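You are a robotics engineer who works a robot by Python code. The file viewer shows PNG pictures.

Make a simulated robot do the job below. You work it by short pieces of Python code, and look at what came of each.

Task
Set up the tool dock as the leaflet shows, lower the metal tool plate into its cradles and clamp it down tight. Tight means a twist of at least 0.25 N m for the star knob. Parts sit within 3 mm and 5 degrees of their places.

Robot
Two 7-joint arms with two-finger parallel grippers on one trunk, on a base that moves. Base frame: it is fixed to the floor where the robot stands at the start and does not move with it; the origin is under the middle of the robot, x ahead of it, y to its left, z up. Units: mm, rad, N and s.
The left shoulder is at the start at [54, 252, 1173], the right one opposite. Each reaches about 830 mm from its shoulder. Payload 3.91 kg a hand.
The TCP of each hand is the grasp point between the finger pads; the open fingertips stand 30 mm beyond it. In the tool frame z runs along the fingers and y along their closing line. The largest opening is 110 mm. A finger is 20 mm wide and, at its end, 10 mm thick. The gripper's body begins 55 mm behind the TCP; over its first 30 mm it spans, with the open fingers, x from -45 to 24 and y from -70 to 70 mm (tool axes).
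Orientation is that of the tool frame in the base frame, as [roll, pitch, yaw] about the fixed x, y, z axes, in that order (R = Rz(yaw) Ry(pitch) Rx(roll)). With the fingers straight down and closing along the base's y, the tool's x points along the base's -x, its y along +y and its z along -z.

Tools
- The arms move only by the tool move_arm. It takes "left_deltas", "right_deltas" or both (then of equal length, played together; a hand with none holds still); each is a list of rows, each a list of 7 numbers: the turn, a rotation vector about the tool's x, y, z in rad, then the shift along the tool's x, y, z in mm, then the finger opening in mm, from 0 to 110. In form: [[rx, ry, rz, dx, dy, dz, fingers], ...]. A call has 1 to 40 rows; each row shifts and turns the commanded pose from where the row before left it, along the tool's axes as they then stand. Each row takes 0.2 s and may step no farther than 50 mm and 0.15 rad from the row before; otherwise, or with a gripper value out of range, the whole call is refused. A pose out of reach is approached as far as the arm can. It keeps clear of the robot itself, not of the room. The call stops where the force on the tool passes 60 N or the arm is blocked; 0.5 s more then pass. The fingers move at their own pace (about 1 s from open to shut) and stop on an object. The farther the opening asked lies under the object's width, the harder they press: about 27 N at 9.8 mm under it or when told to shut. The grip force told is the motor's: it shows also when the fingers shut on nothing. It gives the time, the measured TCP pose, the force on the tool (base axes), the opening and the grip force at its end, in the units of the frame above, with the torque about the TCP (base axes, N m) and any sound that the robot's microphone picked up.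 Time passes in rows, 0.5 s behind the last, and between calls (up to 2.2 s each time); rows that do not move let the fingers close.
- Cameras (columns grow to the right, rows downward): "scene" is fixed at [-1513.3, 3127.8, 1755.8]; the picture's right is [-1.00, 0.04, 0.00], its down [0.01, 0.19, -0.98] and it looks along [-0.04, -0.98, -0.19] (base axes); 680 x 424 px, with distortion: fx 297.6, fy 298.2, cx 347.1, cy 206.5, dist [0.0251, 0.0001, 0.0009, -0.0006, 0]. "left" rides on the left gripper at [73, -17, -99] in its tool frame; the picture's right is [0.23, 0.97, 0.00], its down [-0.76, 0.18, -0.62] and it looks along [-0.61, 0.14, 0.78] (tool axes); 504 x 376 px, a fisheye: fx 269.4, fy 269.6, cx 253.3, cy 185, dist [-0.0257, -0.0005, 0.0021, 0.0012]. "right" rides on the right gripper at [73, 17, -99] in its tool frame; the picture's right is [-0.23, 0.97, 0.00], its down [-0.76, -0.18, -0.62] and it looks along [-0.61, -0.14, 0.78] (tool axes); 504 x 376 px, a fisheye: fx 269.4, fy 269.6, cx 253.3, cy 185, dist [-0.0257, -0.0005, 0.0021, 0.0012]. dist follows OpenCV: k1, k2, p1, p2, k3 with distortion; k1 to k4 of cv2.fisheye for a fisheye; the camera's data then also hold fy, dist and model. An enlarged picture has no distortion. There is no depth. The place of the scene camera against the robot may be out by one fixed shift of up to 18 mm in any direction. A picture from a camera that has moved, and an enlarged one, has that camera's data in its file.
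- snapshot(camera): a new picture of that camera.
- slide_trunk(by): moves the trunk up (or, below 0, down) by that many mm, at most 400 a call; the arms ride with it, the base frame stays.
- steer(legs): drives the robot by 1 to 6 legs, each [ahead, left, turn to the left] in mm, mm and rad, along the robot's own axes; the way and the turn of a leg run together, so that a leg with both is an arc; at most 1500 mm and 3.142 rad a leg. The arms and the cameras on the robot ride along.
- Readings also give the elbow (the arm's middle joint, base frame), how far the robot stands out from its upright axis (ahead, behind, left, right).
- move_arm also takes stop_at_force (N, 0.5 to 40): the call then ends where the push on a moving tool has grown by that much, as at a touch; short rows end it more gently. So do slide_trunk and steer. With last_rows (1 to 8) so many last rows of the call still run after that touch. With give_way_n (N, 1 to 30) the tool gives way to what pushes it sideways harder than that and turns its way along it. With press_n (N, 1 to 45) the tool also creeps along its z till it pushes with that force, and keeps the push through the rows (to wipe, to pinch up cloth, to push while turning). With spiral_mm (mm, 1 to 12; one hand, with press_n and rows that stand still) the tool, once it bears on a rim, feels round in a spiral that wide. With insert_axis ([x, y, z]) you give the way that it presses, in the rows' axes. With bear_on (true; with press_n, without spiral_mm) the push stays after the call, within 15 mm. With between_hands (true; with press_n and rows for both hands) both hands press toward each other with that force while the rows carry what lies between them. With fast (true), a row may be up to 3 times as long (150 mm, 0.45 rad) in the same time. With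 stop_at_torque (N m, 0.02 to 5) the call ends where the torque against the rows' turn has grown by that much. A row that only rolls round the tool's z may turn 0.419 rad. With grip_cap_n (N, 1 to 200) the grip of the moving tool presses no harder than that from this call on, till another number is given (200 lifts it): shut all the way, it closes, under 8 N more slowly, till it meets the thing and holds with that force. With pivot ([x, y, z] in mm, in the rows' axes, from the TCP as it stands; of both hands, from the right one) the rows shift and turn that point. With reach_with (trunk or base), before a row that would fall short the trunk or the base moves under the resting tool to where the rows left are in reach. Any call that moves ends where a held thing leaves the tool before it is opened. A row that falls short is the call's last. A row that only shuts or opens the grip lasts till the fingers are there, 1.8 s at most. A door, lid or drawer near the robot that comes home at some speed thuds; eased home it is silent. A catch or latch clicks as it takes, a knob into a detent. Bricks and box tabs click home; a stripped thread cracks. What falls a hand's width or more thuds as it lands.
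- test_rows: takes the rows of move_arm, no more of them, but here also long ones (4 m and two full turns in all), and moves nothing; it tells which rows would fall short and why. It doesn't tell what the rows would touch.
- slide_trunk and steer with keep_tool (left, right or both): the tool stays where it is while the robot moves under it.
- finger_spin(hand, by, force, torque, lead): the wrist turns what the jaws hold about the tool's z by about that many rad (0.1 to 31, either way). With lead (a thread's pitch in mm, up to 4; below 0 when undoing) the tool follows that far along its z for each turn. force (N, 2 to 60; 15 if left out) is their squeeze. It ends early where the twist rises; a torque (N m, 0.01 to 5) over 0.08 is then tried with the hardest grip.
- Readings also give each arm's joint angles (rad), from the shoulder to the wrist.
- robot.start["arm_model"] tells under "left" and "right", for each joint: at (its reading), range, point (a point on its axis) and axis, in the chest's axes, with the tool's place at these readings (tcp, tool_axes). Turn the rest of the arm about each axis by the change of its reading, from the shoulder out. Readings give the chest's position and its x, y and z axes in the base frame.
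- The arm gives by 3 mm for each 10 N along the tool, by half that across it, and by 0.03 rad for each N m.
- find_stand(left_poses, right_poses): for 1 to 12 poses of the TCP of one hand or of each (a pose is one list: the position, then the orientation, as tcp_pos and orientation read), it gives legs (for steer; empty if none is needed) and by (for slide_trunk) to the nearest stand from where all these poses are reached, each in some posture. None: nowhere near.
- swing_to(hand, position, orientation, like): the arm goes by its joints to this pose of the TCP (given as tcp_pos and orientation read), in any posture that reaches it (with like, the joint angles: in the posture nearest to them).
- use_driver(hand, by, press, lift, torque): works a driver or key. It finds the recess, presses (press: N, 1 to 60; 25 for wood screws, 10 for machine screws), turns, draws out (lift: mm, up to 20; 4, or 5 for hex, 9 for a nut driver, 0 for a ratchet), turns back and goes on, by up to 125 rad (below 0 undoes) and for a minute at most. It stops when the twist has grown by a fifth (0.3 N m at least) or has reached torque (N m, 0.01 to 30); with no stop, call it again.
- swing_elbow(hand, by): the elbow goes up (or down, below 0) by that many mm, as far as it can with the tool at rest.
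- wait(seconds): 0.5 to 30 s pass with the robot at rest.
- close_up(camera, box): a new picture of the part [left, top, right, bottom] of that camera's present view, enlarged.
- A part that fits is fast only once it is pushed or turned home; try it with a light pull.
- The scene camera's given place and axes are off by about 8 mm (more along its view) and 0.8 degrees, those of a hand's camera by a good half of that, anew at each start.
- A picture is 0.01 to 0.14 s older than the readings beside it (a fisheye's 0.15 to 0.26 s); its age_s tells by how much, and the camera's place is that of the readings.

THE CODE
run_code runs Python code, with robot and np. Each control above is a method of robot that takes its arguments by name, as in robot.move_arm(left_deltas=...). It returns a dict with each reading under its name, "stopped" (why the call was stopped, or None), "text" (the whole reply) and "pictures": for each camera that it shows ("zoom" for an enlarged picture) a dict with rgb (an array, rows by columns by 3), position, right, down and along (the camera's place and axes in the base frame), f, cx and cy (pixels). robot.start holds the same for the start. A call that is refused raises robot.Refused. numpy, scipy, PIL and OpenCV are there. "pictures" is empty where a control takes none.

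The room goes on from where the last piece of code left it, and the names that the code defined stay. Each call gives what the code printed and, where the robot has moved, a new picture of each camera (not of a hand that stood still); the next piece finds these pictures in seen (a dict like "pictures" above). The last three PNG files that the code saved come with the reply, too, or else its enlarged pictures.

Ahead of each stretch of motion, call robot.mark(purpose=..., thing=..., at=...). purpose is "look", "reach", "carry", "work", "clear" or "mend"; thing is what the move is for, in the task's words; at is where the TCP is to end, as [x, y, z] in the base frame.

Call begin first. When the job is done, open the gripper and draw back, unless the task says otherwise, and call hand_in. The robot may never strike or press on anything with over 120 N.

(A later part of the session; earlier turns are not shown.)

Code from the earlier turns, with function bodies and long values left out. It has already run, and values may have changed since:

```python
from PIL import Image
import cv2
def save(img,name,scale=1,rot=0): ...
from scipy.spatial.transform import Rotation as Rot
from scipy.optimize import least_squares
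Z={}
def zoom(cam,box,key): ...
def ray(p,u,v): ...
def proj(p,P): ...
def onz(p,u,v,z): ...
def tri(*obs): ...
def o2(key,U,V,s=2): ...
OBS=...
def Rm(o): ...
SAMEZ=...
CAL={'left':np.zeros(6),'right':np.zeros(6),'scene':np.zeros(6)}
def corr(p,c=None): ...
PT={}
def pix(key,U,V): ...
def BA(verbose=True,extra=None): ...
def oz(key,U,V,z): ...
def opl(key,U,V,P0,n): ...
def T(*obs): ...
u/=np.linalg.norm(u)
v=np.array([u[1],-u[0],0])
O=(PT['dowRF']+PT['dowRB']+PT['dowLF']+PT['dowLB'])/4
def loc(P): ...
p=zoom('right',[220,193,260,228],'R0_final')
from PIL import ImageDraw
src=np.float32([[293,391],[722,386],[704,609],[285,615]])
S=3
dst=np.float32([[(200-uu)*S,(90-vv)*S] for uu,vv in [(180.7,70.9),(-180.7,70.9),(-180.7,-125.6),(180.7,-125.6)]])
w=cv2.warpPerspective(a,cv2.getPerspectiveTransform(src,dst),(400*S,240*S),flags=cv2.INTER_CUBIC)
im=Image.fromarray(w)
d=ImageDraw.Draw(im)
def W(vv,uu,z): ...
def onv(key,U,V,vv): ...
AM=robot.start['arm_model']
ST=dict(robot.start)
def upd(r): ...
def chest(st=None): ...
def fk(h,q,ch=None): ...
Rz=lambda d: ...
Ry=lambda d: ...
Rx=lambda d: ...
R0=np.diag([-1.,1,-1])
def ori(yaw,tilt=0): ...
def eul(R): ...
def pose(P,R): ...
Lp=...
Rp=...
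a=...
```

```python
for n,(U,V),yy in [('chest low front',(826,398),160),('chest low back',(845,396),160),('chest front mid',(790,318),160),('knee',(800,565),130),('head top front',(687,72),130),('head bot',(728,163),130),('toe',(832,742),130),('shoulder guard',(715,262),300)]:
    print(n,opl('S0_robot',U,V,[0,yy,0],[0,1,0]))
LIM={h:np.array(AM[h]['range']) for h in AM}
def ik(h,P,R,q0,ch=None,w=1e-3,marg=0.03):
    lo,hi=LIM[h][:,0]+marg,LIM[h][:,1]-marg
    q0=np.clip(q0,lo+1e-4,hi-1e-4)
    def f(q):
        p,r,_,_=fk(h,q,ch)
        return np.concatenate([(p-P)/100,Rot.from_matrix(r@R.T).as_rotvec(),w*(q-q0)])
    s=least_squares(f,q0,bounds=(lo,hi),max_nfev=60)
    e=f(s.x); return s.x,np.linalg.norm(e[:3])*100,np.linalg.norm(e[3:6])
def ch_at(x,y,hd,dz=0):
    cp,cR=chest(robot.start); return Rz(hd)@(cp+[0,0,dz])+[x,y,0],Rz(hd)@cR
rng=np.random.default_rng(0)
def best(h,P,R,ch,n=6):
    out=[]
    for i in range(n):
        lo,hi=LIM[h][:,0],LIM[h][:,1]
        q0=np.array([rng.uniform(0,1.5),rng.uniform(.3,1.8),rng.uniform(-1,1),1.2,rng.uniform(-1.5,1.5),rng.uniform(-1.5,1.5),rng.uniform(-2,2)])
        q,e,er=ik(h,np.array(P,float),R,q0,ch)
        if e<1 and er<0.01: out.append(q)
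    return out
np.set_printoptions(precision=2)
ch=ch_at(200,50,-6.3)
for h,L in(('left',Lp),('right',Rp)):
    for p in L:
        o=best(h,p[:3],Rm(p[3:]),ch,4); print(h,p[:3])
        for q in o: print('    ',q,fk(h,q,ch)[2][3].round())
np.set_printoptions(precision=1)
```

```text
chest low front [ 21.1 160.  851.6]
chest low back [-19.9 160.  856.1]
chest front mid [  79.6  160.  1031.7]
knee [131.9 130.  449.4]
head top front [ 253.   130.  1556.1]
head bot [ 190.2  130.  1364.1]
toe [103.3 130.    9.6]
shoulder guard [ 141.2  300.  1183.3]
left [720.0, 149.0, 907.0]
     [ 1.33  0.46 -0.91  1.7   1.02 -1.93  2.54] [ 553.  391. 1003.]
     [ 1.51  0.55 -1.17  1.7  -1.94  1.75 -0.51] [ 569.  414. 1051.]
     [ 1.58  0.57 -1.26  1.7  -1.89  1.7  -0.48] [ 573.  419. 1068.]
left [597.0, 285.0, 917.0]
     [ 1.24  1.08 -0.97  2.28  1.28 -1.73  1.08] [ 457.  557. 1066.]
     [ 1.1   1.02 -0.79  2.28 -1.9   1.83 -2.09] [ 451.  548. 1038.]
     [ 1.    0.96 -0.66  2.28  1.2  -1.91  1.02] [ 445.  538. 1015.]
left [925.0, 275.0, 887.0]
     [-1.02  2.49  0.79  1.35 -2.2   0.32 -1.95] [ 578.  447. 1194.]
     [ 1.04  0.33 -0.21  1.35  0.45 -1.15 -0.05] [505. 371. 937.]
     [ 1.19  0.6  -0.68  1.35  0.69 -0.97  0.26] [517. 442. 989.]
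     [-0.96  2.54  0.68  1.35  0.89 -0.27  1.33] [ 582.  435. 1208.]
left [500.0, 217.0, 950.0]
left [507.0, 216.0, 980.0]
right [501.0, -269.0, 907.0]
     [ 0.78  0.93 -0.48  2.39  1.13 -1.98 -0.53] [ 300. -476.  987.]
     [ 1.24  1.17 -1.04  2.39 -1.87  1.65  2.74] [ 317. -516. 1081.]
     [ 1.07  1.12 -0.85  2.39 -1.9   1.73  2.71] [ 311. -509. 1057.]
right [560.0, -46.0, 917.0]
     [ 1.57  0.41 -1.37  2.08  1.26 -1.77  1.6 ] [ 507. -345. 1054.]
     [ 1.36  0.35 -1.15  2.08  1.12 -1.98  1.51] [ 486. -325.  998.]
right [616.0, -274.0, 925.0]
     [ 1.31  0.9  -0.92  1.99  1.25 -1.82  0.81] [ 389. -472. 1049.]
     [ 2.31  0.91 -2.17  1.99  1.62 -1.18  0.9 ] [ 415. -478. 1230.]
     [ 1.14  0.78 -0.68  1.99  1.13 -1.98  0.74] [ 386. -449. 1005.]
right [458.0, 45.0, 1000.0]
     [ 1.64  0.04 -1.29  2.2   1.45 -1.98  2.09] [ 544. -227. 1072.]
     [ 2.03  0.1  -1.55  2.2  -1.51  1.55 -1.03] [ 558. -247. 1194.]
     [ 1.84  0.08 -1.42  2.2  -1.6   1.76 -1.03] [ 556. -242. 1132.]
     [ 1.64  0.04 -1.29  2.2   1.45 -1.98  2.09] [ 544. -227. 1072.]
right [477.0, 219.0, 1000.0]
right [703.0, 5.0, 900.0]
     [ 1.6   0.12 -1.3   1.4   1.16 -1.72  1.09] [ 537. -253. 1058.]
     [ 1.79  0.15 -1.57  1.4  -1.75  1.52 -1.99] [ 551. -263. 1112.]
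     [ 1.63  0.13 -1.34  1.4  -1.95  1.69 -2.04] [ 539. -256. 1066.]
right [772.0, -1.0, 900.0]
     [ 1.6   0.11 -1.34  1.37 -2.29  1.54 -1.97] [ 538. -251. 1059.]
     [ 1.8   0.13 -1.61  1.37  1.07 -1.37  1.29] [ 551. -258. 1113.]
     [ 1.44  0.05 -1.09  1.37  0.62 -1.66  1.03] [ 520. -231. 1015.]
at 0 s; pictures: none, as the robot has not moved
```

```python
from scipy.spatial.transform import Slerp
def cur(h): return np.array(ST[h+'_tcp_pos'],float),Rm(ST[h+'_orientation'])
def path(P0,R0_,g0,wps,step=35,astep=0.12,blend=40,n=None,ease=True):
    """wps: list of (P,R,g). returns list of (P,R,g) at 0.2 s, corners rounded"""
    Ps=[np.array(P0,float)]+[np.array(w[0],float) for w in wps]; Rs=[R0_]+[w[1] for w in wps]; gs=[g0]+[w[2] for w in wps]
    L=[max(np.linalg.norm(Ps[i+1]-Ps[i])/step,Rot.from_matrix(Rs[i].T@Rs[i+1]).magnitude()/astep,1e-3) for i in range(len(wps))]
    s=np.concatenate([[0],np.cumsum(L)]); Pa=np.array(Ps)
    sl=Slerp(s,Rot.from_matrix(np.array(Rs)))
    def lin(t): return np.array([np.interp(t,s,Pa[:,k]) for k in range(3)])
    def at(t):
        P=lin(t)
        for i in range(1,len(s)-1):
            b=min(blend/step,L[i-1]/2,L[i]/2)
            if b>0 and abs(t-s[i])<b:
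                w=(t-s[i]+b)/(2*b); P=(1-w)**2*lin(s[i]-b)+2*w*(1-w)*Pa[i]+w*w*lin(s[i]+b)
        return P,sl(min(max(t,0),s[-1])).as_matrix(),float(np.interp(t,s,gs))
    tot=s[-1]
    if n is None: n=max(int(np.ceil(tot+(2 if ease else 0))),1)
    if ease and n>=3:
        k=np.arange(n)+0.5; ramp=min(2.0,n/2); wv=np.minimum(1,np.minimum(k,n-k)/ramp)
    else: wv=np.ones(n)
    ts=np.cumsum(wv)/wv.sum()*tot
    return [at(t) for t in ts]
def torows(P0,R0_,poses):
    rows=[];P,R=np.array(P0,float),R0_
    for Pn,Rn,g in poses:
        rows.append([float(x) for x in list(Rot.from_matrix(R.T@Rn).as_rotvec())+list(R.T@(Pn-P))+[np.clip(g,0,110)]]); P,R=Pn,Rn
    return rows
P,R=cur('right')
rows=torows(P,R,path(P,R,110,[([501,-269,1020],ori(81.5),70)]))
print(len(rows)); r=robot.test_rows(right_deltas=rows); print(r.keys(),r['text'])
P,R=cur('left')
rows=torows(P,R,path(P,R,110,[([570,99,1020],ori(85.5),70),([570,99,907],ori(85.5),70)]))
print(len(rows)); r=robot.test_rows(left_deltas=rows); print(r['text'])
```

```text
14
dict_keys(['stopped', 'text', 'right hand would fall short', 'pictures']) right hand would fall short: row 10, 11, 12, 13, 14 (row 10: joint 1, 6, 7 at its end (1 is at the shoulder); short by 22.0 mm and 0.07 rad; another posture of the arm reaches the last pose; with reach_with the robot looks for a place from which the rows are in reach)
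18
every row is in reach
at 0 s; pictures: scene
```

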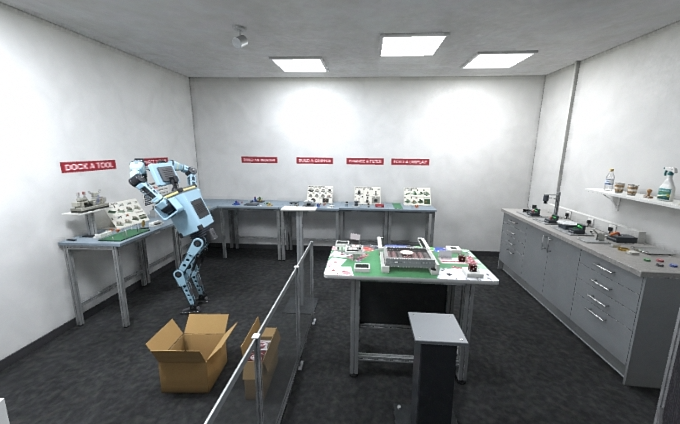

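```python
def swivel(h,P,R,ch,n=72):
    """analytic-ish feasibility: sample elbow circle, return list of (psi, elbow, q4, wristbend, q1,q2)"""
    cp,cR=ch; sg=1 if h=='left' else -1
    S=cp+cR@np.array([20,252*sg,0.]); Wc=np.array(P,float)-190*R[:,2]
    l1,l2=334.1,308.7; d=np.linalg.norm(Wc-S)
    if d>l1+l2-3: return None
    q4=np.pi-np.arccos((l1*l1+l2*l2-d*d)/(2*l1*l2))
    a=(Wc-S)/d; c=(l1*l1-l2*l2+d*d)/(2*d); rr=np.sqrt(l1*l1-c*c)
    e1=np.array([0,0,-1.])-a*(-a[2]); e1/=np.linalg.norm(e1); e2=np.cross(a,e1)
    if e2@(cR[:,1]*sg)<0: e2=-e2
    out=[]
    for psi in np.radians(np.arange(0,181,5)):
        E=S+c*a+rr*(np.cos(psi)*e1+np.sin(psi)*e2)
        bend=np.arccos(((Wc-E)/l2)@R[:,2]); q2=np.arcsin(sg*(cR.T@(E-S))[1]/l1)
        out.append((np.degrees(psi),E,q4,bend,q2))
    return d,q4,out
def feas(h,P,R,ch):
    s=swivel(h,P,R,ch)
    if s is None: return 'far'
    ok=[o[0] for o in s[2] if o[3]<1.95 and o[4]>-0.35 and o[2]<2.48]
    return '%d:%s'%(s[0],('%d-%d'%(min(ok),max(ok))) if ok else 'no')
keys=[('left','crB',[720,149,907],ori(85.5)),('left','dowL',[597,285,917],ori(-6.3)),('left','barL',[915,277,887],ori(-16.5,45)),('left','barLpl',[490,217,960],ori(-6.3,45)),('left','studL',[507,216,980],ori(-6.3)),('left','kB',[772,-1,900],ori(-6,20)),
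('right','crA',[501,-269,907],ori(81.5)),('right','dowR',[560,-46,917],ori(-6.3)),('right','pinR',[458,45,1000],ori(-6.3)),('right','pinL',[477,219,1000],ori(-6.3)),('right','kA',[703,5,900],ori(0)),('right','kB',[772,-1,900],ori(-6,20))]
print('stand',[k[1] for k in keys])
for bx in(100,130,160,190):
  for by,hd in((0,0),(60,0),(100,0),(100,-6.3),(160,-6.3)):
    ch=ch_at(bx,by,hd); print(bx,by,hd,[feas(h,P,R,ch) for h,n,P,R in keys])
```

```text
stand ['crB', 'dowL', 'barL', 'barLpl', 'studL', 'kB', 'crA', 'dowR', 'pinR', 'pinL', 'kA', 'kB']
100 0 0 ['579:0-180', '448:55-180', 'far', '217:0-180', '354:65-180', '611:5-165', '354:59-180', '460:50-175', '425:65-165', '572:no', '611:10-160', '617:14-160']
100 60 0 ['592:0-180', '447:55-180', 'far', '230:0-180', '364:65-180', '638:no', '362:59-180', '436:55-180', '386:70-175', '523:70-115', '588:0-180', '594:0-180']
100 100 0 ['605:0-180', '452:55-180', 'far', '247:0-175', '377:65-180', 'far', '372:55-180', '424:55-180', '362:70-180', '492:59-140', '576:0-180', '582:0-180']
100 100 -6.3 ['577:0-180', '424:55-180', '623:0-180', '221:0-180', '349:65-180', '631:29-140', '397:55-180', '452:55-180', '388:70-175', '514:70-115', '604:0-175', '610:0-170']
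100 160 -6.3 ['599:0-180', '436:55-180', '629:0-180', '257:0-170', '375:65-180', 'far', '418:55-180', '441:55-180', '361:70-180', '472:65-150', '591:0-180', '597:0-180']
130 0 0 ['550:25-180', '418:55-180', '623:0-180', '189:no', '324:70-180', '584:5-165', '325:59-180', '433:55-175', '404:65-165', '555:no', '585:10-165', '590:10-160']
130 60 0 ['564:10-180', '418:55-180', '620:0-180', '204:no', '335:65-180', '612:29-140', '334:59-180', '408:55-180', '362:70-175', '505:70-115', '561:10-180', '567:0-180']
130 100 0 ['577:0-180', '422:55-180', '621:0-180', '223:0-170', '349:65-180', '633:no', '345:59-180', '395:55-180', '338:70-180', '473:65-140', '548:25-180', '554:0-180']
130 100 -6.3 ['549:25-180', '395:55-180', '594:0-180', '198:no', '321:70-180', '606:20-155', '369:55-180', '423:55-180', '363:70-175', '494:70-115', '576:0-175', '582:0-175']
130 160 -6.3 ['573:0-180', '408:55-180', '600:0-180', '237:0-165', '349:65-180', 'far', '392:55-180', '412:55-180', '333:70-180', '450:65-150', '562:5-180', '568:0-180']
160 0 0 ['521:40-180', '389:59-180', '594:0-180', '163:no', '294:70-180', '558:5-165', '296:59-180', '408:55-170', '385:70-160', '540:no', '558:14-165', '564:5-165']
160 60 0 ['535:35-180', '388:59-180', '591:0-180', '180:no', '307:70-180', '587:20-150', '305:59-180', '381:59-180', '340:70-175', '488:75-110', '533:29-175', '539:0-175']
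160 100 0 ['549:25-175', '393:55-180', '592:0-180', '201:no', '321:70-180', '608:45-119', '318:59-180', '367:59-180', '314:70-180', '455:65-140', '519:35-180', '526:0-180']
160 100 -6.3 ['521:40-180', '365:59-180', '565:0-180', '178:no', '294:70-180', '582:14-155', '342:59-180', '395:55-180', '339:70-175', '476:75-115', '547:25-175', '554:0-175']
160 160 -6.3 ['546:29-180', '380:59-180', '571:0-180', '220:0-155', '324:70-180', '619:59-105', '366:59-180', '382:59-180', '307:70-180', '430:65-150', '533:35-180', '539:0-180']
190 0 0 ['491:45-180', '360:59-180', '566:0-180', '138:no', '264:70-180', '531:0-165', '267:59-180', '383:59-170', '367:70-160', '526:no', '532:35-165', '538:5-165']
190 60 0 ['507:40-180', '359:59-180', '562:0-180', '157:no', '278:70-180', '562:14-150', '277:59-180', '354:59-180', '320:70-175', '473:95-95', '506:40-175', '512:0-175']
190 100 0 ['521:40-175', '364:59-180', '563:0-180', '181:no', '294:70-180', '584:35-135', '291:59-180', '339:59-180', '291:70-180', '439:65-135', '491:45-180', '498:0-180']
190 100 -6.3 ['494:45-180', '336:59-180', '536:0-180', '160:no', '267:70-180', '558:10-155', '314:59-180', '367:59-180', '315:70-175', '458:80-110', '519:35-175', '525:0-175']
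190 160 -6.3 ['520:40-175', '352:59-180', '543:0-180', '206:no', '300:70-180', '597:40-125', '340:59-180', '353:59-180', '280:70-180', '410:65-150', '504:40-180', '510:0-180']
at 0 s; pictures: none, as the robot has not moved
```

```python
cA=(PT['crR_h1']+PT['crR_h2'])/2; a=PT['crR_h2']-PT['crR_h1']; a[2]=0; a/=np.linalg.norm(a); b=np.array([-a[1],a[0],0])
def cl(P): d=P-cA; return np.array([d@a,d@b,P[2]])
print(cA,np.degrees(np.arctan2(a[1],a[0])))
for n,l,r_ in [('wall out 1',(235,476),(108,534)),('wall out 2',(633,619),(558,500)),('wall in 1',(227,410),(96,463)),('wall in 2',(635,560),(555,433)),('floor 1',(257,248),(76,268)),('floor 2',(668,407),(544,229)),('pad1',(306,277),(132,276)),('pad2',(620,400),(487,247)),('pad3',(317,403),(152,411)),('blk',(215,316),(76,367))]:
    X,e=T(('L0_parts',*l),('R0_parts',*r_)); print(n,cl(X),e)
np.set_printoptions(precision=2)
q0=np.array(ST['right_joint angles'])
qt,e,er=ik('right',np.array([501,-269,1010.]),ori(-98.5),np.array([1.6,.8,-1.3,1.6,-1.7,1.7,-.4])); print(qt,e,er)
for t in np.linspace(0,1,9):
    q=q0+(qt-q0)*t;P,R,pts,_=fk('right',q);print(P.round(),R[:,2],pts[3].round(),pts[5].round())
np.set_printoptions(precision=1)
```

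```text
[ 501.4 -269.1  899.8] 81.43605751548468
wall out 1 [-67.1 -10.9 900.6] [0.1, 0.1]
wall out 2 [ 68.  -10.9 899.2] [0.2, 0.2]
wall in 1 [-66.6  12.3 901.2] [0.4, 0.4]
wall in 2 [ 67.9  11.4 899.4] [0.8, 0.8]
floor 1 [-66.9  61.1 875.5] [0.3, 0.3]
floor 2 [ 67.9  62.3 875.7] [0.3, 0.3]
pad1 [-50.9  58.4 877.4] [0.1, 0.1]
pad2 [ 51.4  58.2 875.7] [0.2, 0.2]
pad3 [-51.9  15.9 875.6] [0.1, 0.1]
blk [-67.2  42.3 900.7] [0.1, 0.1]
[ 1.75  0.85 -1.19  1.79 -1.67  1.81 -0.52] 0.0006417081341775873 2.5588522623543846e-06
[ 307. -201. 1368.] [ 0. -0. -1.] [ 122. -424. 1452.] [ 307. -201. 1558.]
[ 323. -315. 1367.] [ 0.12  0.07 -0.99] [  74. -484. 1414.] [ 301. -329. 1555.]
[ 327. -415. 1331.] [ 0.18  0.15 -0.97] [  45. -532. 1357.] [ 293. -443. 1516.]
[ 335. -481. 1265.] [ 0.18  0.23 -0.96] [  39. -567. 1288.] [ 301. -525. 1447.]
[ 358. -502. 1185.] [ 0.14  0.3  -0.94] [  60. -584. 1220.] [ 332. -560. 1364.]
[ 396. -479. 1110.] [ 0.07  0.34 -0.94] [ 103. -584. 1163.] [ 383. -544. 1288.]
[ 438. -422. 1055.] [-0.01  0.31 -0.95] [ 164. -566. 1127.] [ 440. -480. 1236.]
[ 474. -346. 1023.] [-0.05  0.19 -0.98] [ 230. -532. 1116.] [ 484. -383. 1209.]
[ 501. -269. 1010.] [-0.  0. -1.] [ 292. -485. 1130.] [ 501. -269. 1200.]
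at 0 s; pictures: none, as the robot has not moved
```

```python
LOG=[]
def show(r,hs=('left','right')):
    upd(r); LOG.append({k:val for k,val in r.items() if k!='pictures'})
    s='t=%s stopped=%s'%(r.get('time_s'),r.get('stopped'))
    for h in hs:
        if h+'_tcp_pos' in r:
            R=Rm(r[h+'_orientation']); e=Rot.from_matrix(R@R0).as_euler('xyz',degrees=True)
            s+='\n %s tcp %s rpy0 %s F %s T %s gap %s grip %s\n   q %s elbow %s'%(h,r[h+'_tcp_pos'],np.round(e,1).tolist(),r.get(h+'_ft_force'),r.get(h+'_torque'),r.get(h+'_finger_gap'),r.get(h+'_gripper_force'),r.get(h+'_joint angles'),r.get(h+'_elbow'))
    known=('stopped','text','time_s','pictures','stands out','trunk travel left (down, up)')
    for k,val in r.items():
        if k not in known and not k.startswith('left_') and not k.startswith('right_'): s+='\n %s: %s'%(k,val)
    print(s); return r
gA=cA+2.3*b
robot.mark(purpose='reach',thing='right cradle',at=[float(gA[0]),float(gA[1]),909.])
r=robot.swing_to(hand='right',position=[float(gA[0]),float(gA[1]),1010.],orientation=eul(ori(-98.56)),like=[float(x) for x in qt])
print(r['text']); upd(r)
```

```text
time_s: 4.9
left_tcp_pos: [352.5, 96.8, 1395.8]
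left_orientation: [3.141, -0.001, 3.14]
left_ft_force: [-0.1, 0.3, 0.1]
left_torque: [-0.03, 0.02, 0.0]
left_finger_gap: 110.0
left_gripper_force: 0.1
left_joint angles: [2.929, 0.361, -1.58, 1.374, -0.698, 2.012, -1.925]
left_elbow: [242.8, 342.1, 1433.8]
right_tcp_pos: [500.3, -268.6, 1010.2]
right_orientation: [-3.141, -0.001, 1.421]
right_ft_force: [-0.2, -0.7, -1.0]
right_torque: [0.0, -0.03, 0.0]
right_finger_gap: 110.0
right_gripper_force: 0.0
right_joint angles: [1.721, 0.846, -1.145, 1.796, -1.686, 1.833, -0.524]
right_elbow: [289.5, -484.4, 1124.8]
trunk travel left (down, up): [-433.0, 82.0]
robot x, y, heading: [1.5, -1.6, 0.001]
stands out: [570.0, 280.0, 408.0, 561.0]
chest position: [35.2, -0.4, 1180.7]
chest axes: [[0.9194, 0.0, -0.3934], [0.0, 1.0, 0.0001], [0.3934, -0.0001, 0.9194]]
at 5 s; pictures: scene, right
```

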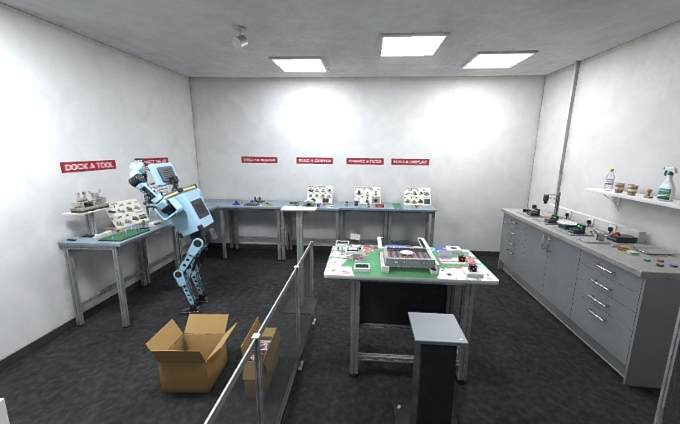

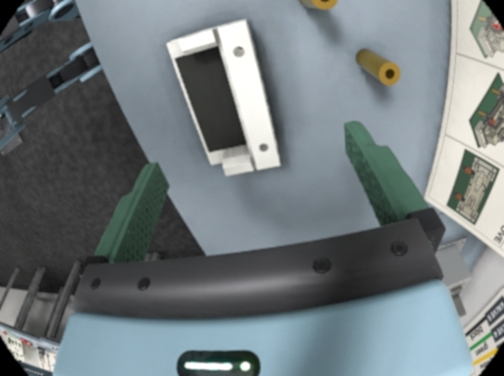

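```python
POSE={}
_zoom=zoom
def zoom(cam,box,key):
    p=_zoom(cam,box,key)
    if cam!='scene': POSE[key]=cur(cam)
    return p
for k in Z:
    if Z[k]['cam']!='scene' and k not in POSE: POSE[k]=(np.array(robot.start[Z[k]['cam']+'_tcp_pos']),Rm(robot.start[Z[k]['cam']+'_orientation']))
def mount(key):
    t,R=POSE[key];q=Z[key]; return R.T@(q['position']-t), np.round(R.T@np.array([q['right'],q['down'],q['along']]).T*1000,1).tolist()
p=zoom('right',[205,0,405,190],'R1_cr'); save(p,'a.png',2); print(mount('R1_cr'))
p=zoom('left',[20,0,130,110],'L1_hand'); save(p,'b.png',2); print(mount('L1_hand'))
p=zoom('scene',[128,186,168,222],'S1_hand'); save(p,'c.png',2)
```

```text
(array([  71.4,   15.7, -100.7]), [[-226.4, -761.8, -606.9], [974.1, -176.3, -142.1], [1.3, -623.4, 781.9]])
(array([ 75.6, -17.9, -98. ]), [[227.6, -760.6, -608.0], [973.7, 177.4, 142.7], [-0.7, -624.6, 781.0]])
at 5 s; pictures: a.png, b.png, c.png
```

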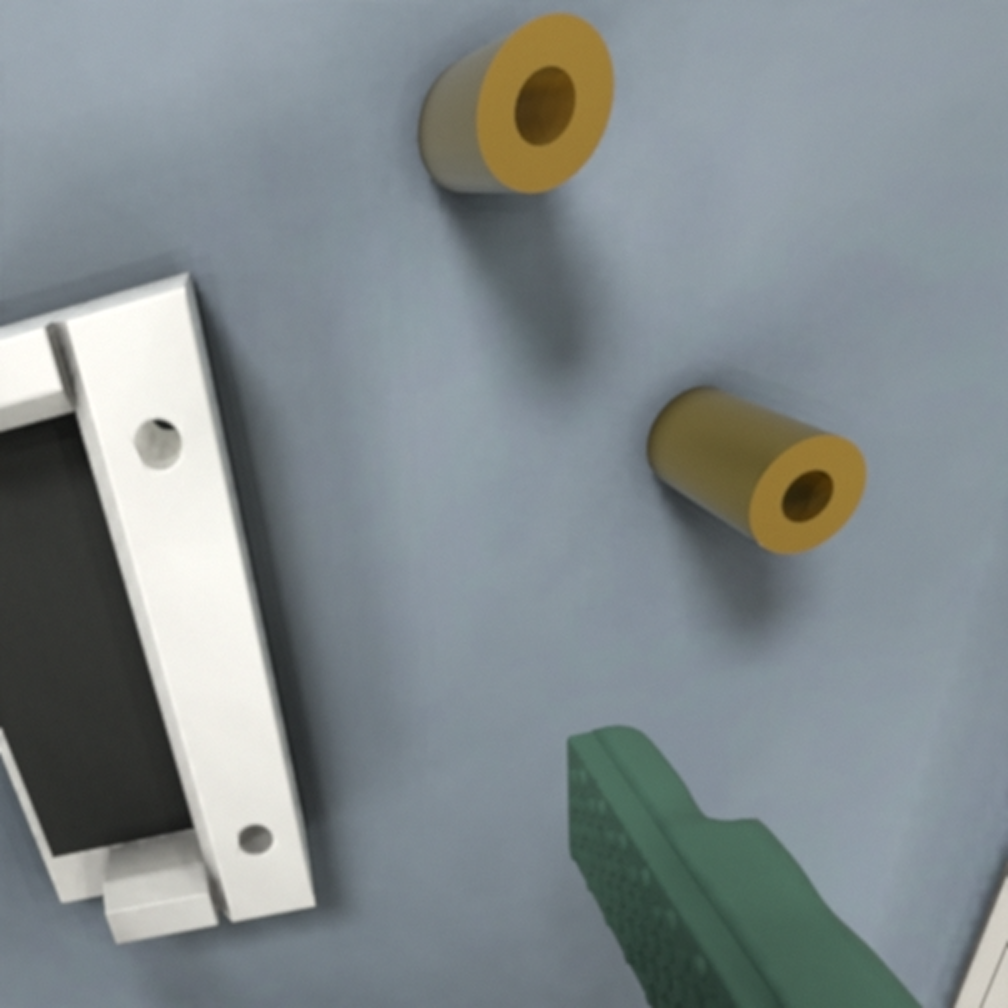

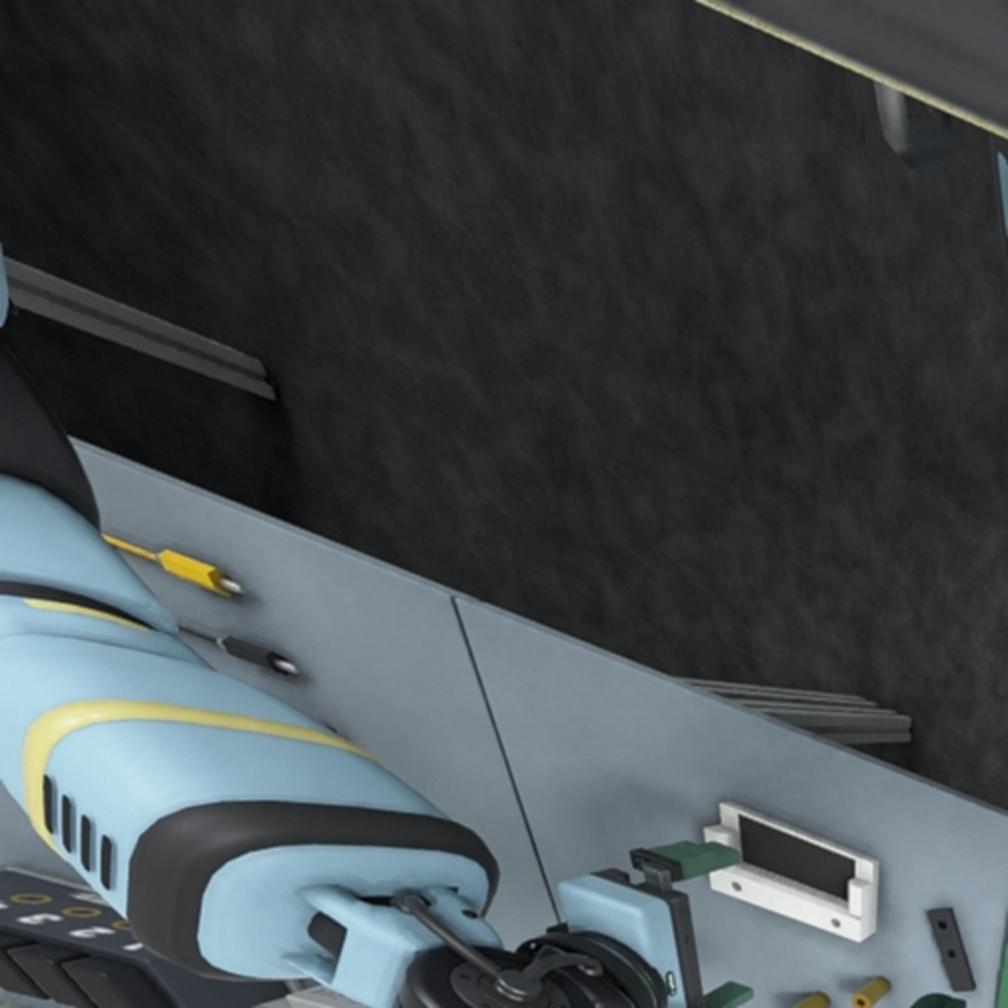

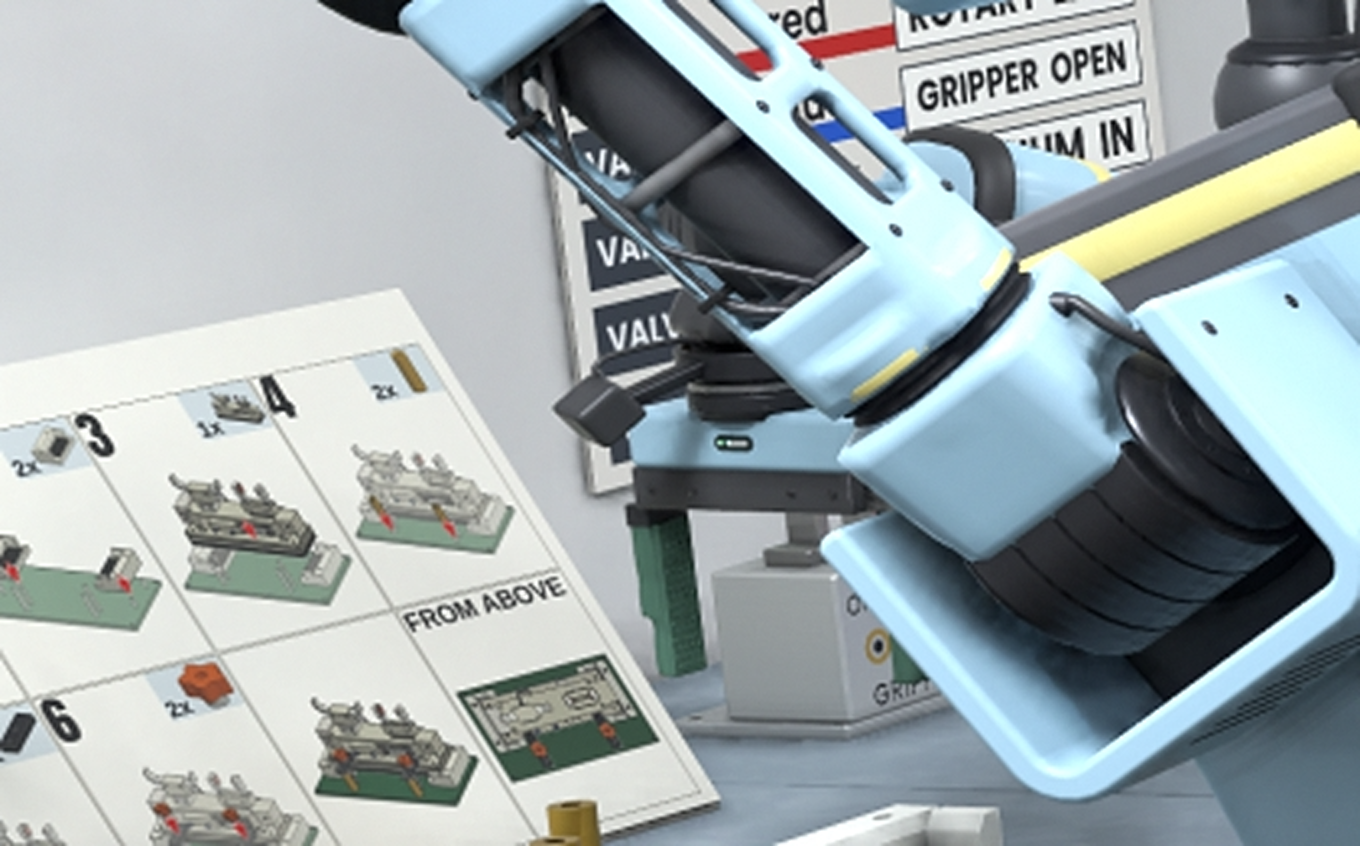

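```python
OBS['crR_h1']['R1_cr']=(255.5,839);OBS['crR_h2']['R1_cr']=(158,444)
OBS['spA']['R1_cr']=(545.5,105);OBS['spB']['R1_cr']=(807.5,495.5)
OBS['crR_c1']={'L0_parts':(235,476),'R0_parts':(108,534),'R1_cr':(315,906)}
OBS['crR_c2']={'L0_parts':(633,619),'R0_parts':(558,500),'R1_cr':(188,276)}
SAMEZ[4]+=['crR_c1','crR_c2']
print(BA())
p=zoom('left',[35,62,105,132],'L1_hand2'); save(p,'b.png',2)
p=zoom('right',[120,110,400,260],'R1_fing'); save(p,'a.png',2)
p=zoom('left',[100,90,380,240],'L1_fing'); save(p,'c.png',2)
```

```text
left [-0.49, 0.25, -0.13] [-2.   3.4  1.2]
right [-0.01, -0.15, 0.0] [ 1.2 -7.4 -2.7]
scene [-0.09, 0.58, -0.55] [ 5.5 -1.6  0.2]
scr_FR [432.  -45.  870.3] sd [1.1 0.9 2.9] {'L0_base': 0.0, 'R0_base': 0.3, 'S0_right': 0.9}
scr_FL [472.1 314.4 870.3] sd [1.9 1.7 2.9] {'L0_base': 0.2, 'R0_base': 0.0, 'S0_base': 0.5}
scr_BR [627.3 -66.8 870.3] sd [1.3 1.1 2.9] {'L0_base': 0.3, 'R0_base': 0.2, 'S0_base': 0.5}
scr_BL [667.3 292.5 870.3] sd [2.  1.9 2.9] {'L0_base': 0.2, 'R0_base': 0.1, 'S0_base': 0.4}
pinR [456.3  45.7 943.8] sd [1.2 1.  2.9] {'L0_base': 0.4, 'R0_base': 0.1, 'S0_base': 0.9}
studR [485.9  42.1 951.9] sd [1.2 1.  2.9] {'L0_base': 0.1, 'R0_base': 0.1, 'S0_base': 0.3}
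pinL [475.6 220.3 943.8] sd [1.6 1.5 2.9] {'L0_base': 0.1, 'R0_base': 0.1, 'S0_base': 0.2}
studL [505.6 216.9 952. ] sd [1.6 1.5 2.9] {'L0_base': 0.2, 'R0_base': 0.3, 'S0_base': 0.4}
dowRF [513.8 -40.4 895.8] sd [1.2 0.9 2.9] {'L0_base': 0.1, 'R0_base': 0.1}
dowRB [602.6 -50.3 895.8] sd [1.3 1.  2.9] {'L0_base': 0.2, 'R0_base': 0.3, 'S0_base': 0.1}
dowLF [550.8 291.4 895.8] sd [1.9 1.7 2.9] {'L0_base': 0.1, 'R0_base': 0.1, 'S0_base': 0.1}
dowLB [640.3 281.7 895.8] sd [1.9 1.8 2.9] {'L0_base': 0.2, 'R0_base': 0.1, 'S0_base': 0.4}
knobB [770.5   0.3 884.7] sd [1.7 1.4 3. ] {'L0_base': 0.3, 'R0_base': 0.4, 'S0_base': 0.1}
crL_h1 [722.2 194.8 898.6] sd [1.9 1.7 2.9] {'L0_base': 0.4, 'R0_base': 0.2, 'S0_base': 1.1}
crR_h1 [ 492.6 -312.4  898.7] sd [0.8 0.7 2.9] {'L0_parts': 0.1, 'R0_parts': 0.1, 'S0_right': 0.6, 'R1_cr': 0.2}
crR_h2 [ 505.8 -223.9  898.7] sd [0.9 0.7 2.9] {'L0_parts': 0.2, 'R0_parts': 0.4, 'S0_right': 0.5, 'R1_cr': 0.3}
spA [ 578.9 -201.6  914.5] sd [1.  0.8 2.9] {'L0_parts': 0.3, 'R0_parts': 0.2, 'S0_right': 0.1, 'R1_cr': 0.4}
spB [ 613.8 -272.8  914.6] sd [1.1 0.9 2.9] {'L0_parts': 0.2, 'R0_parts': 0.4, 'S0_right': 0.2, 'R1_cr': 0.2}
barR_h1 [ 492.5 -128.2  871.7] sd [1.1 0.8 3. ] {'L0_parts': 0.3, 'R0_parts': 0.2, 'S0_right': 0.8}
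barR_h2 [ 520.9 -119.5  871.4] sd [1.1 0.9 3. ] {'L0_parts': 0.2, 'R0_parts': 0.1, 'S0_right': 0.2}
knobA [700.7   5.6 884.7] sd [1.6 1.4 3. ] {'L0_base': 0.2, 'S0_base': 0.4}
crL_h2 [715.1 105.1 898.8] sd [1.7 1.5 2.9] {'L0_base': 0.1, 'S0_base': 4.4}
barL_h1 [900.6 282.9 869.6] sd [2.4 2.2 3.1] {'L0_parts2': 0.1, 'S0_left': 0.1}
barL_h2 [929.7 274.3 869.8] sd [2.5 2.2 3.1] {'L0_parts2': 0.1, 'S0_left': 0.2}
st_FL [823.4 174.9 869.8] sd [2.1 1.8 3. ] {'L0_parts2': 0.0, 'S0_left': 0.1}
st_BL [905.1 166.1 869.8] sd [2.3 2.  3. ] {'L0_parts2': 0.2, 'S0_left': 0.5}
shelf_FL [ 795.1  306.5 1116.8] sd [2.1 2.1 2.8] {'R0_tool': 0.4, 'S0_tool': 1.4}
tp_scrFL [ 826.1  245.3 1158. ] sd [2.  2.  2.8] {'R0_tool': 0.2, 'S0_tool': 0.6}
tp_postL [ 822.3  219.7 1172.6] sd [2.  1.9 2.8] {'R0_tool': 0.2, 'S0_tool': 0.5}
tp_upFL [ 831.8  221.6 1215.8] sd [2.  1.9 2.8] {'R0_tool': 0.2, 'S0_tool': 0.6}
tp_blkFL [ 838.2  264.1 1216.6] sd [2.1 2.  2.8] {'R0_tool': 0.1, 'S0_tool': 0.3}
tp_blkFLb [ 838.3  263.9 1180.3] sd [2.1 2.  2.8] {'R0_tool': 0.0, 'S0_tool': 0.0}
tp_hose [ 838.1  184.3 1235.9] sd [1.9 1.9 2.8] {'R0_tool': 0.2, 'S0_tool': 0.5}
crR_c1 [ 500.2 -336.5  898.7] sd [0.8 0.8 2.9] {'L0_parts': 0.2, 'R0_parts': 0.2, 'R1_cr': 0.2}
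crR_c2 [ 520.3 -202.3  898.6] sd [1.  0.7 2.9] {'L0_parts': 0.6, 'R0_parts': 0.4, 'R1_cr': 0.9}
28.57143256145123
at 5 s; pictures: b.png, a.png, c.png
```

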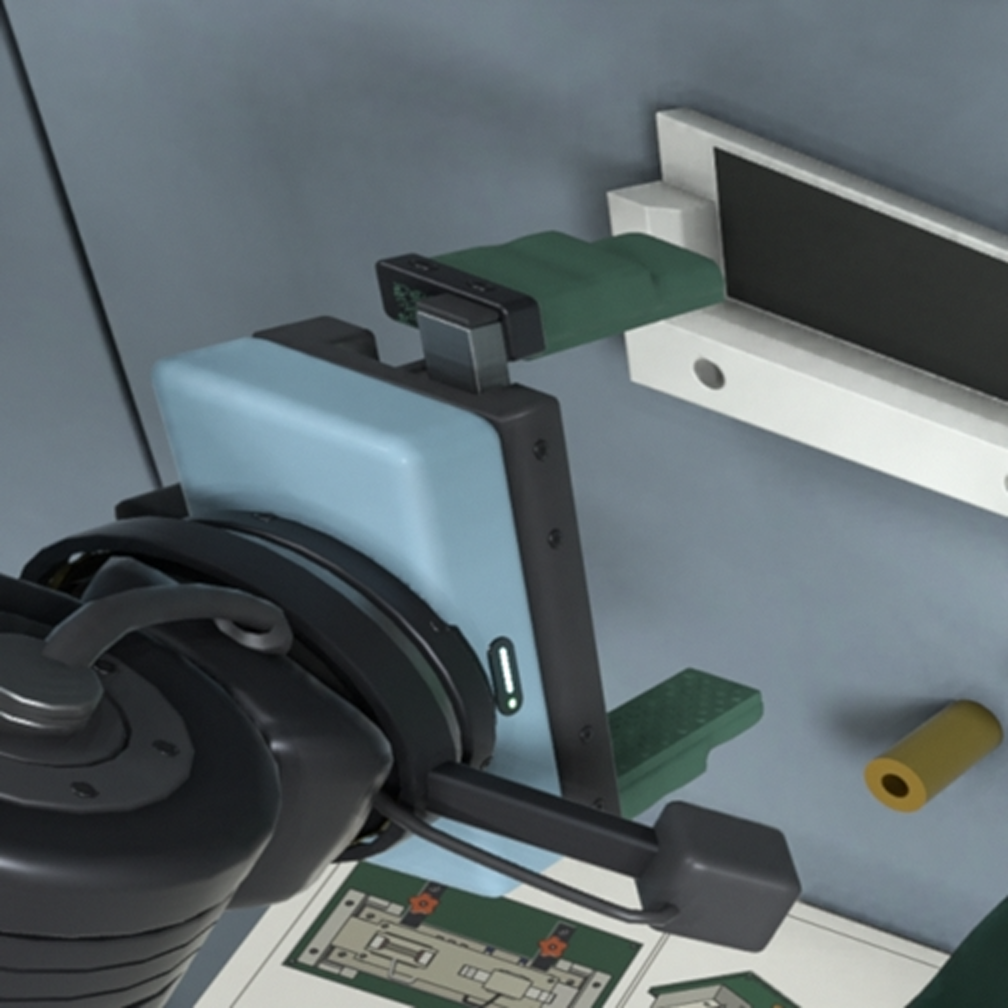

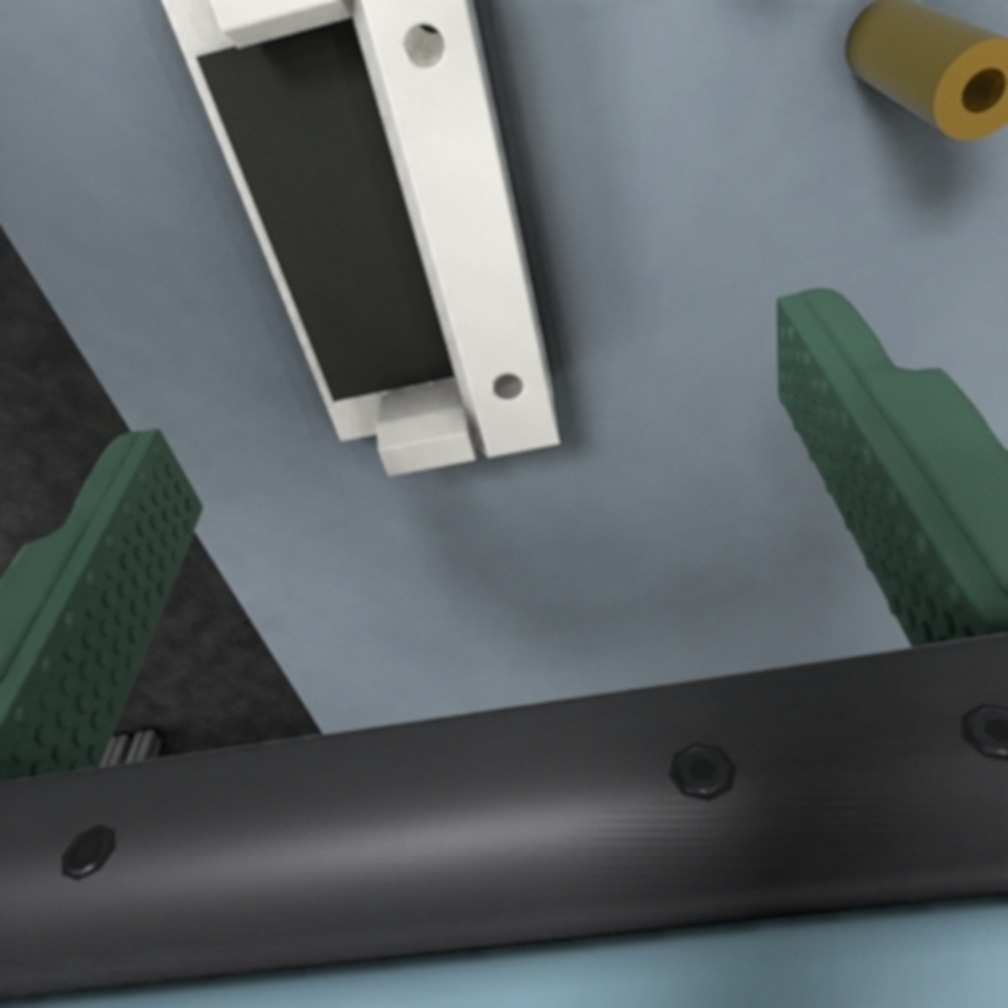

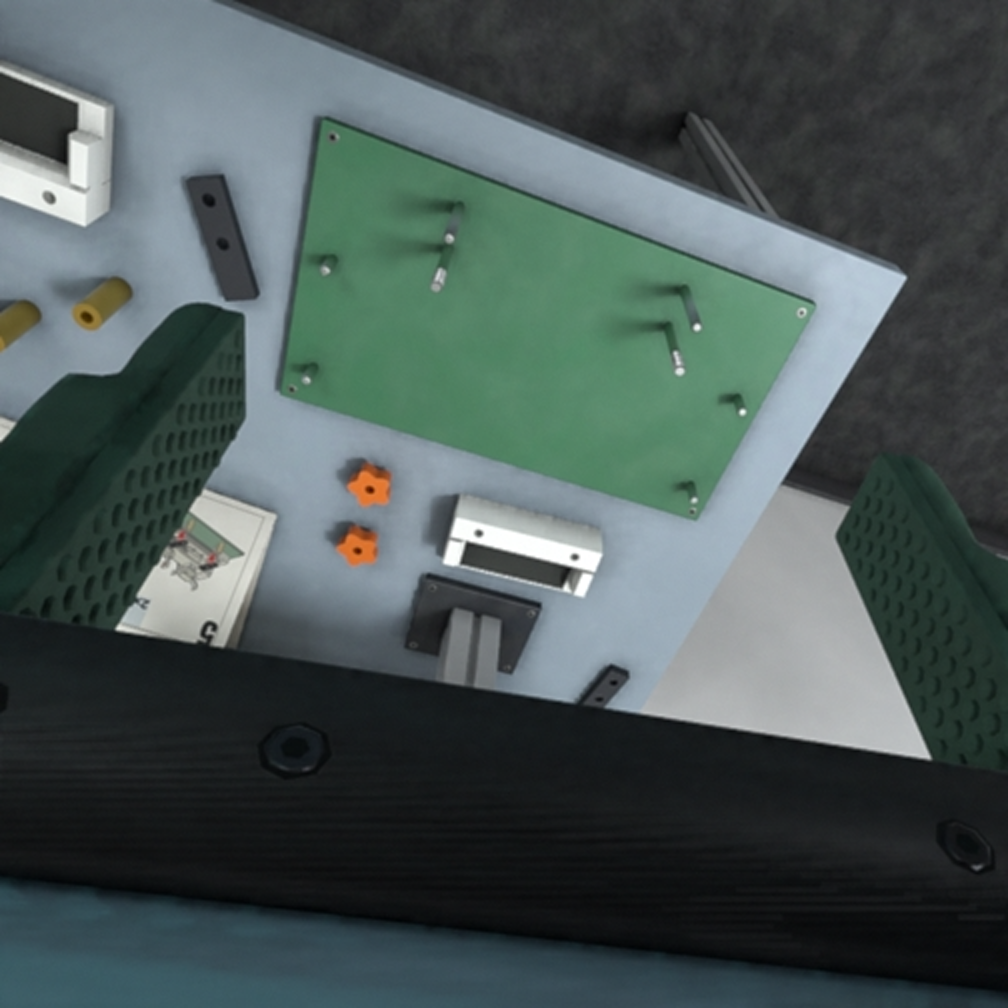

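```python
def mean_mount(h):
    seenp={};
    for k in POSE:
        if Z[k]['cam']==h:
            t,R=POSE[k];q=Z[k]; seenp[tuple(np.round(q['position'],1))]=(R.T@(q['position']-t),R.T@np.array([q['right'],q['down'],q['along']]).T)
    vals=list(seenp.values())
    return np.mean([x[0] for x in vals],0),Rot.from_matrix(np.array([x[1] for x in vals])).mean().as_matrix()
def toolcam(key,c=None,mm=None):
    p=dict(Z[key]); t,A=mm or mean_mount(p['cam']); p['position']=t; p['right'],p['down'],p['along']=A.T
    return corr(p,c)
FING=[('R1_fing',(778,299),1,55),('R1_fing',(778,395),-1,55),('R1_fing',(159,430),1,-55),('R1_fing',(202,507),-1,-55),
      ('L1_fing',(243,314),1,-55),('L1_fing',(245,412),-1,-55),('L1_fing',(877,460),1,55),('L1_fing',(837,537),-1,55)]
for key,uv,sx,y in FING:
    o,d=ray(toolcam(key),*pix(key,*uv)); print(key,sx,y,'at y:',o+d*(y-o[1])/d[1],'at z30',o+d*(30-o[2])/d[2])
```

```text
R1_fing 1 55 at y: [ 5.8 55.  37.1] at z30 [ 9.7 53.1 30. ]
R1_fing -1 55 at y: [-14.3  55.   37.9] at z30 [-8.9 52.9 30. ]
R1_fing 1 -55 at y: [ 10.7 -55.   27.2] at z30 [  9.2 -56.6  30. ]
R1_fing -1 -55 at y: [ -7.3 -55.   27.2] at z30 [ -9.2 -56.6  30. ]
L1_fing 1 -55 at y: [ 14.5 -55.   23.4] at z30 [ 11.4 -56.9  30. ]
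L1_fing -1 -55 at y: [ -2.7 -55.   24.1] at z30 [ -6.3 -56.7  30. ]
L1_fing 1 55 at y: [ 9.5 55.  31.4] at z30 [10.2 54.2 30. ]
L1_fing -1 55 at y: [-7.7 55.  30.6] at z30 [-7.4 54.7 30. ]
at 5 s; pictures: none, as the robot has not moved
```

```python
from scipy.sparse import lil_matrix
DP={}
def pid(key): return None if Z[key]['cam']=='scene' else (Z[key]['cam'],)+tuple(np.round(Z[key]['position'],1))
def camof(key,c=None,dp=None):
    q=corr(Z[key],c); 
    if dp is None: dp=DP.get(pid(key))
    if dp is not None:
        R=Rot.from_rotvec(dp[:3]).as_matrix()
        q['position']=q['position']+dp[3:]; q['right'],q['down'],q['along']=R@q['right'],R@q['down'],R@q['along']
    return q
ZFIX={}
def BA(verbose=True,only=None):
    names=[k for k,vv in OBS.items() if len(vv)>=2]
    X0=[PT[k] if k in PT else tri(*[(camof(a),*pix(a,*b)) for a,b in OBS[k].items()])[0] for k in names]
    keys=sorted(set(a for k in names for a in OBS[k])); pids=sorted(set(pid(a) for a in keys if pid(a)))
    npz=len(pids); mm={h:mean_mount(h) for h in('left','right')}
    x0=np.concatenate([CAL['left'],CAL['right'],CAL['scene']]+[DP.get(i,np.zeros(6)) for i in pids]+[np.ravel(X0)])
    def f(x,det=False):
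        c={'left':x[:6],'right':x[6:12],'scene':x[12:18]}
        dp=dict(zip(pids,x[18:18+6*npz].reshape(-1,6)))
        P=dict(zip(names,x[18+6*npz:].reshape(-1,3)))
        C={a:camof(a,c[Z[a]['cam']],dp.get(pid(a))) for a in keys}
        r=[];D={}
        for k in names:
            for a,b in OBS[k].items():
                dist=abs((P[k]-C[a]['position'])@C[a]['along'])
                e=(proj(C[a],P[k])-pix(a,*b))*dist/C[a]['f']
                sg=0.8 if Z[a]['cam']=='scene' else 0.15+dist*0.0004
                r+=list(e/sg); D[k,a]=e
        for h in ('left','right'): r+=list(c[h][:3]/0.006)+list(c[h][3:]/3.5)
        r+=list(c['scene'][:3]/0.01)+list(c['scene'][3:]/14.)
        for i in pids: r+=list(dp[i][:3]/0.0012)+list(dp[i][3:]/0.4)
        for g in SAMEZ:
            g=[k for k in g if k in P]
            if len(g)>1:
                zm=np.mean([P[k][2] for k in g]); r+=[(P[k][2]-zm)/0.2 for k in g]
        for k,(zz,sg) in ZFIX.items(): r.append((P[k][2]-zz)/sg)
        TC={}
        for key,uv,sx,y in FING:
            if key not in TC: TC[key]=toolcam(key,c[Z[key]['cam']],mm[Z[key]['cam']])
            o,d=ray(TC[key],*pix(key,*uv)); X=o+d*(30-o[2])/d[2]; e=np.array([X[0]-9*sx,X[1]-y]); r+=list(e/np.array([1.0,0.7])); D['f',key,sx,y]=e
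        return D if det else np.array(r)
    s=least_squares(f,x0,x_scale=np.concatenate([[.003]*3+[1]*3]*(3+npz)+[np.ones(3*len(names))]),loss='soft_l1',f_scale=2,max_nfev=15)
    x=s.x;CAL['left']=x[:6];CAL['right']=x[6:12];CAL['scene']=x[12:18]
    DP.update(dict(zip(pids,x[18:18+6*npz].reshape(-1,6))))
    PT.update(dict(zip(names,x[18+6*npz:].reshape(-1,3))))
    sd=np.sqrt(np.diag(np.linalg.inv(s.jac.T@s.jac)))[18+6*npz:].reshape(-1,3)
    if verbose:
        D=f(x,True)
        for h in CAL: print(h,np.round(np.degrees(CAL[h][:3]),2).tolist(),CAL[h][3:])
        for i in pids: print(i[0],np.array(i[1:]),np.round(np.degrees(DP[i][:3]),2).tolist(),DP[i][3:])
        print('fingers',[np.round(e,1).tolist() for k,e in D.items() if k[0]=='f'])
        for i,k in enumerate(names):
            if only is None or any(k.startswith(o_) for o_ in only): print(k,PT[k],'sd',sd[i],{a:round(float(np.linalg.norm(D[k,a])),1) for a in OBS[k]})
    return s.cost
def oz(key,U,V,z): return onz(camof(key),*pix(key,U,V),z)
def opl(key,U,V,P0,n):
    o,d=ray(camof(key),*pix(key,U,V)); n=np.array(n,float); return o+d*((np.array(P0)-o)@n)/(d@n)
def T(*obs): return tri(*[(camof(a),*pix(a,U,V)) for a,U,V in obs])
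del OBS['crL_h2']['S0_base']; OBS['crL_h2']['L0_parts2']=(477,366); OBS['crL_h1']['L0_parts2']=(756,434)
SAMEZ[4]=['crR_h1','crR_h2','crL_h1','crL_h2','crR_c1','crR_c2']
print(BA(only=['cr','dow','scr','stud']))
```

```text
left [-0.56, 0.03, -0.06] [-0.7  4.5  3.2]
right [-0.14, -0.32, 0.08] [ 3.5 -7.9 -3. ]
scene [-0.11, 0.7, -0.46] [-3.   0.3 -4.3]
left [ 277.1   79.1 1493.9] [0.0, -0.01, -0.01] [-0.1 -0.1  0. ]
right [ 233.6 -183.4 1468.4] [-0.02, -0.02, -0.06] [ 0.1 -0.1  0. ]
right [ 526.5 -200.4 1111. ] [0.02, -0.01, 0.05] [ 0.   0.1 -0. ]
fingers [[0.4, -0.1], [-0.2, -0.3], [0.1, 0.1], [-0.4, -0.0], [0.9, -0.4], [1.3, -0.3], [-0.6, 0.0], [-0.1, 0.4]]
scr_FR [434.1 -44.9 870.2] sd [0.7 0.6 1.1] {'L0_base': 0.1, 'R0_base': 0.3, 'S0_right': 0.9}
scr_FL [475.3 313.9 870.1] sd [1.3 1.  1.1] {'L0_base': 0.2, 'R0_base': 0.1, 'S0_base': 0.5}
scr_BR [629.6 -67.5 870.1] sd [0.9 0.7 1.1] {'L0_base': 0.3, 'R0_base': 0.2, 'S0_base': 0.4}
scr_BL [670.6 291.6 870.1] sd [1.4 1.1 1.1] {'L0_base': 0.2, 'R0_base': 0.1, 'S0_base': 0.6}
studR [488.2  42.1 951.9] sd [0.8 0.6 1.1] {'L0_base': 0.1, 'R0_base': 0.1, 'S0_base': 0.4}
studL [508.4 216.7 951.9] sd [1.1 0.8 1.1] {'L0_base': 0.2, 'R0_base': 0.2, 'S0_base': 0.5}
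dowRF [515.9 -40.6 895.7] sd [0.7 0.6 1.1] {'L0_base': 0.1, 'R0_base': 0.1}
dowRB [604.8 -50.8 895.7] sd [0.8 0.7 1.1] {'L0_base': 0.2, 'R0_base': 0.2, 'S0_base': 0.1}
dowLF [553.9 290.8 895.7] sd [1.2 1.  1.1] {'L0_base': 0.1, 'R0_base': 0.1, 'S0_base': 0.1}
dowLB [643.5 280.8 895.7] sd [1.3 1.  1.1] {'L0_base': 0.1, 'R0_base': 0.0, 'S0_base': 0.3}
crL_h1 [725.2 194.  898.2] sd [1.3 1.  1. ] {'L0_base': 0.4, 'R0_base': 0.1, 'S0_base': 0.8, 'L0_parts2': 0.3}
crR_h1 [ 494.1 -312.9  898.2] sd [0.6 0.6 1. ] {'L0_parts': 0.1, 'R0_parts': 0.1, 'S0_right': 0.4, 'R1_cr': 0.1}
crR_h2 [ 507.4 -224.3  898.3] sd [0.6 0.5 1. ] {'L0_parts': 0.3, 'R0_parts': 0.5, 'S0_right': 0.3, 'R1_cr': 0.2}
crL_h2 [718.3 104.4 898.3] sd [1.2 0.9 1. ] {'L0_base': 0.3, 'L0_parts2': 0.3}
crR_c1 [ 501.6 -337.2  898.3] sd [0.6 0.6 1. ] {'L0_parts': 0.2, 'R0_parts': 0.2, 'R1_cr': 0.2}
crR_c2 [ 522.5 -202.5  898.2] sd [0.6 0.6 1. ] {'L0_parts': 1.0, 'R0_parts': 0.6, 'R1_cr': 0.4}
30.835576366253957
at 5 s; pictures: none, as the robot has not moved
```

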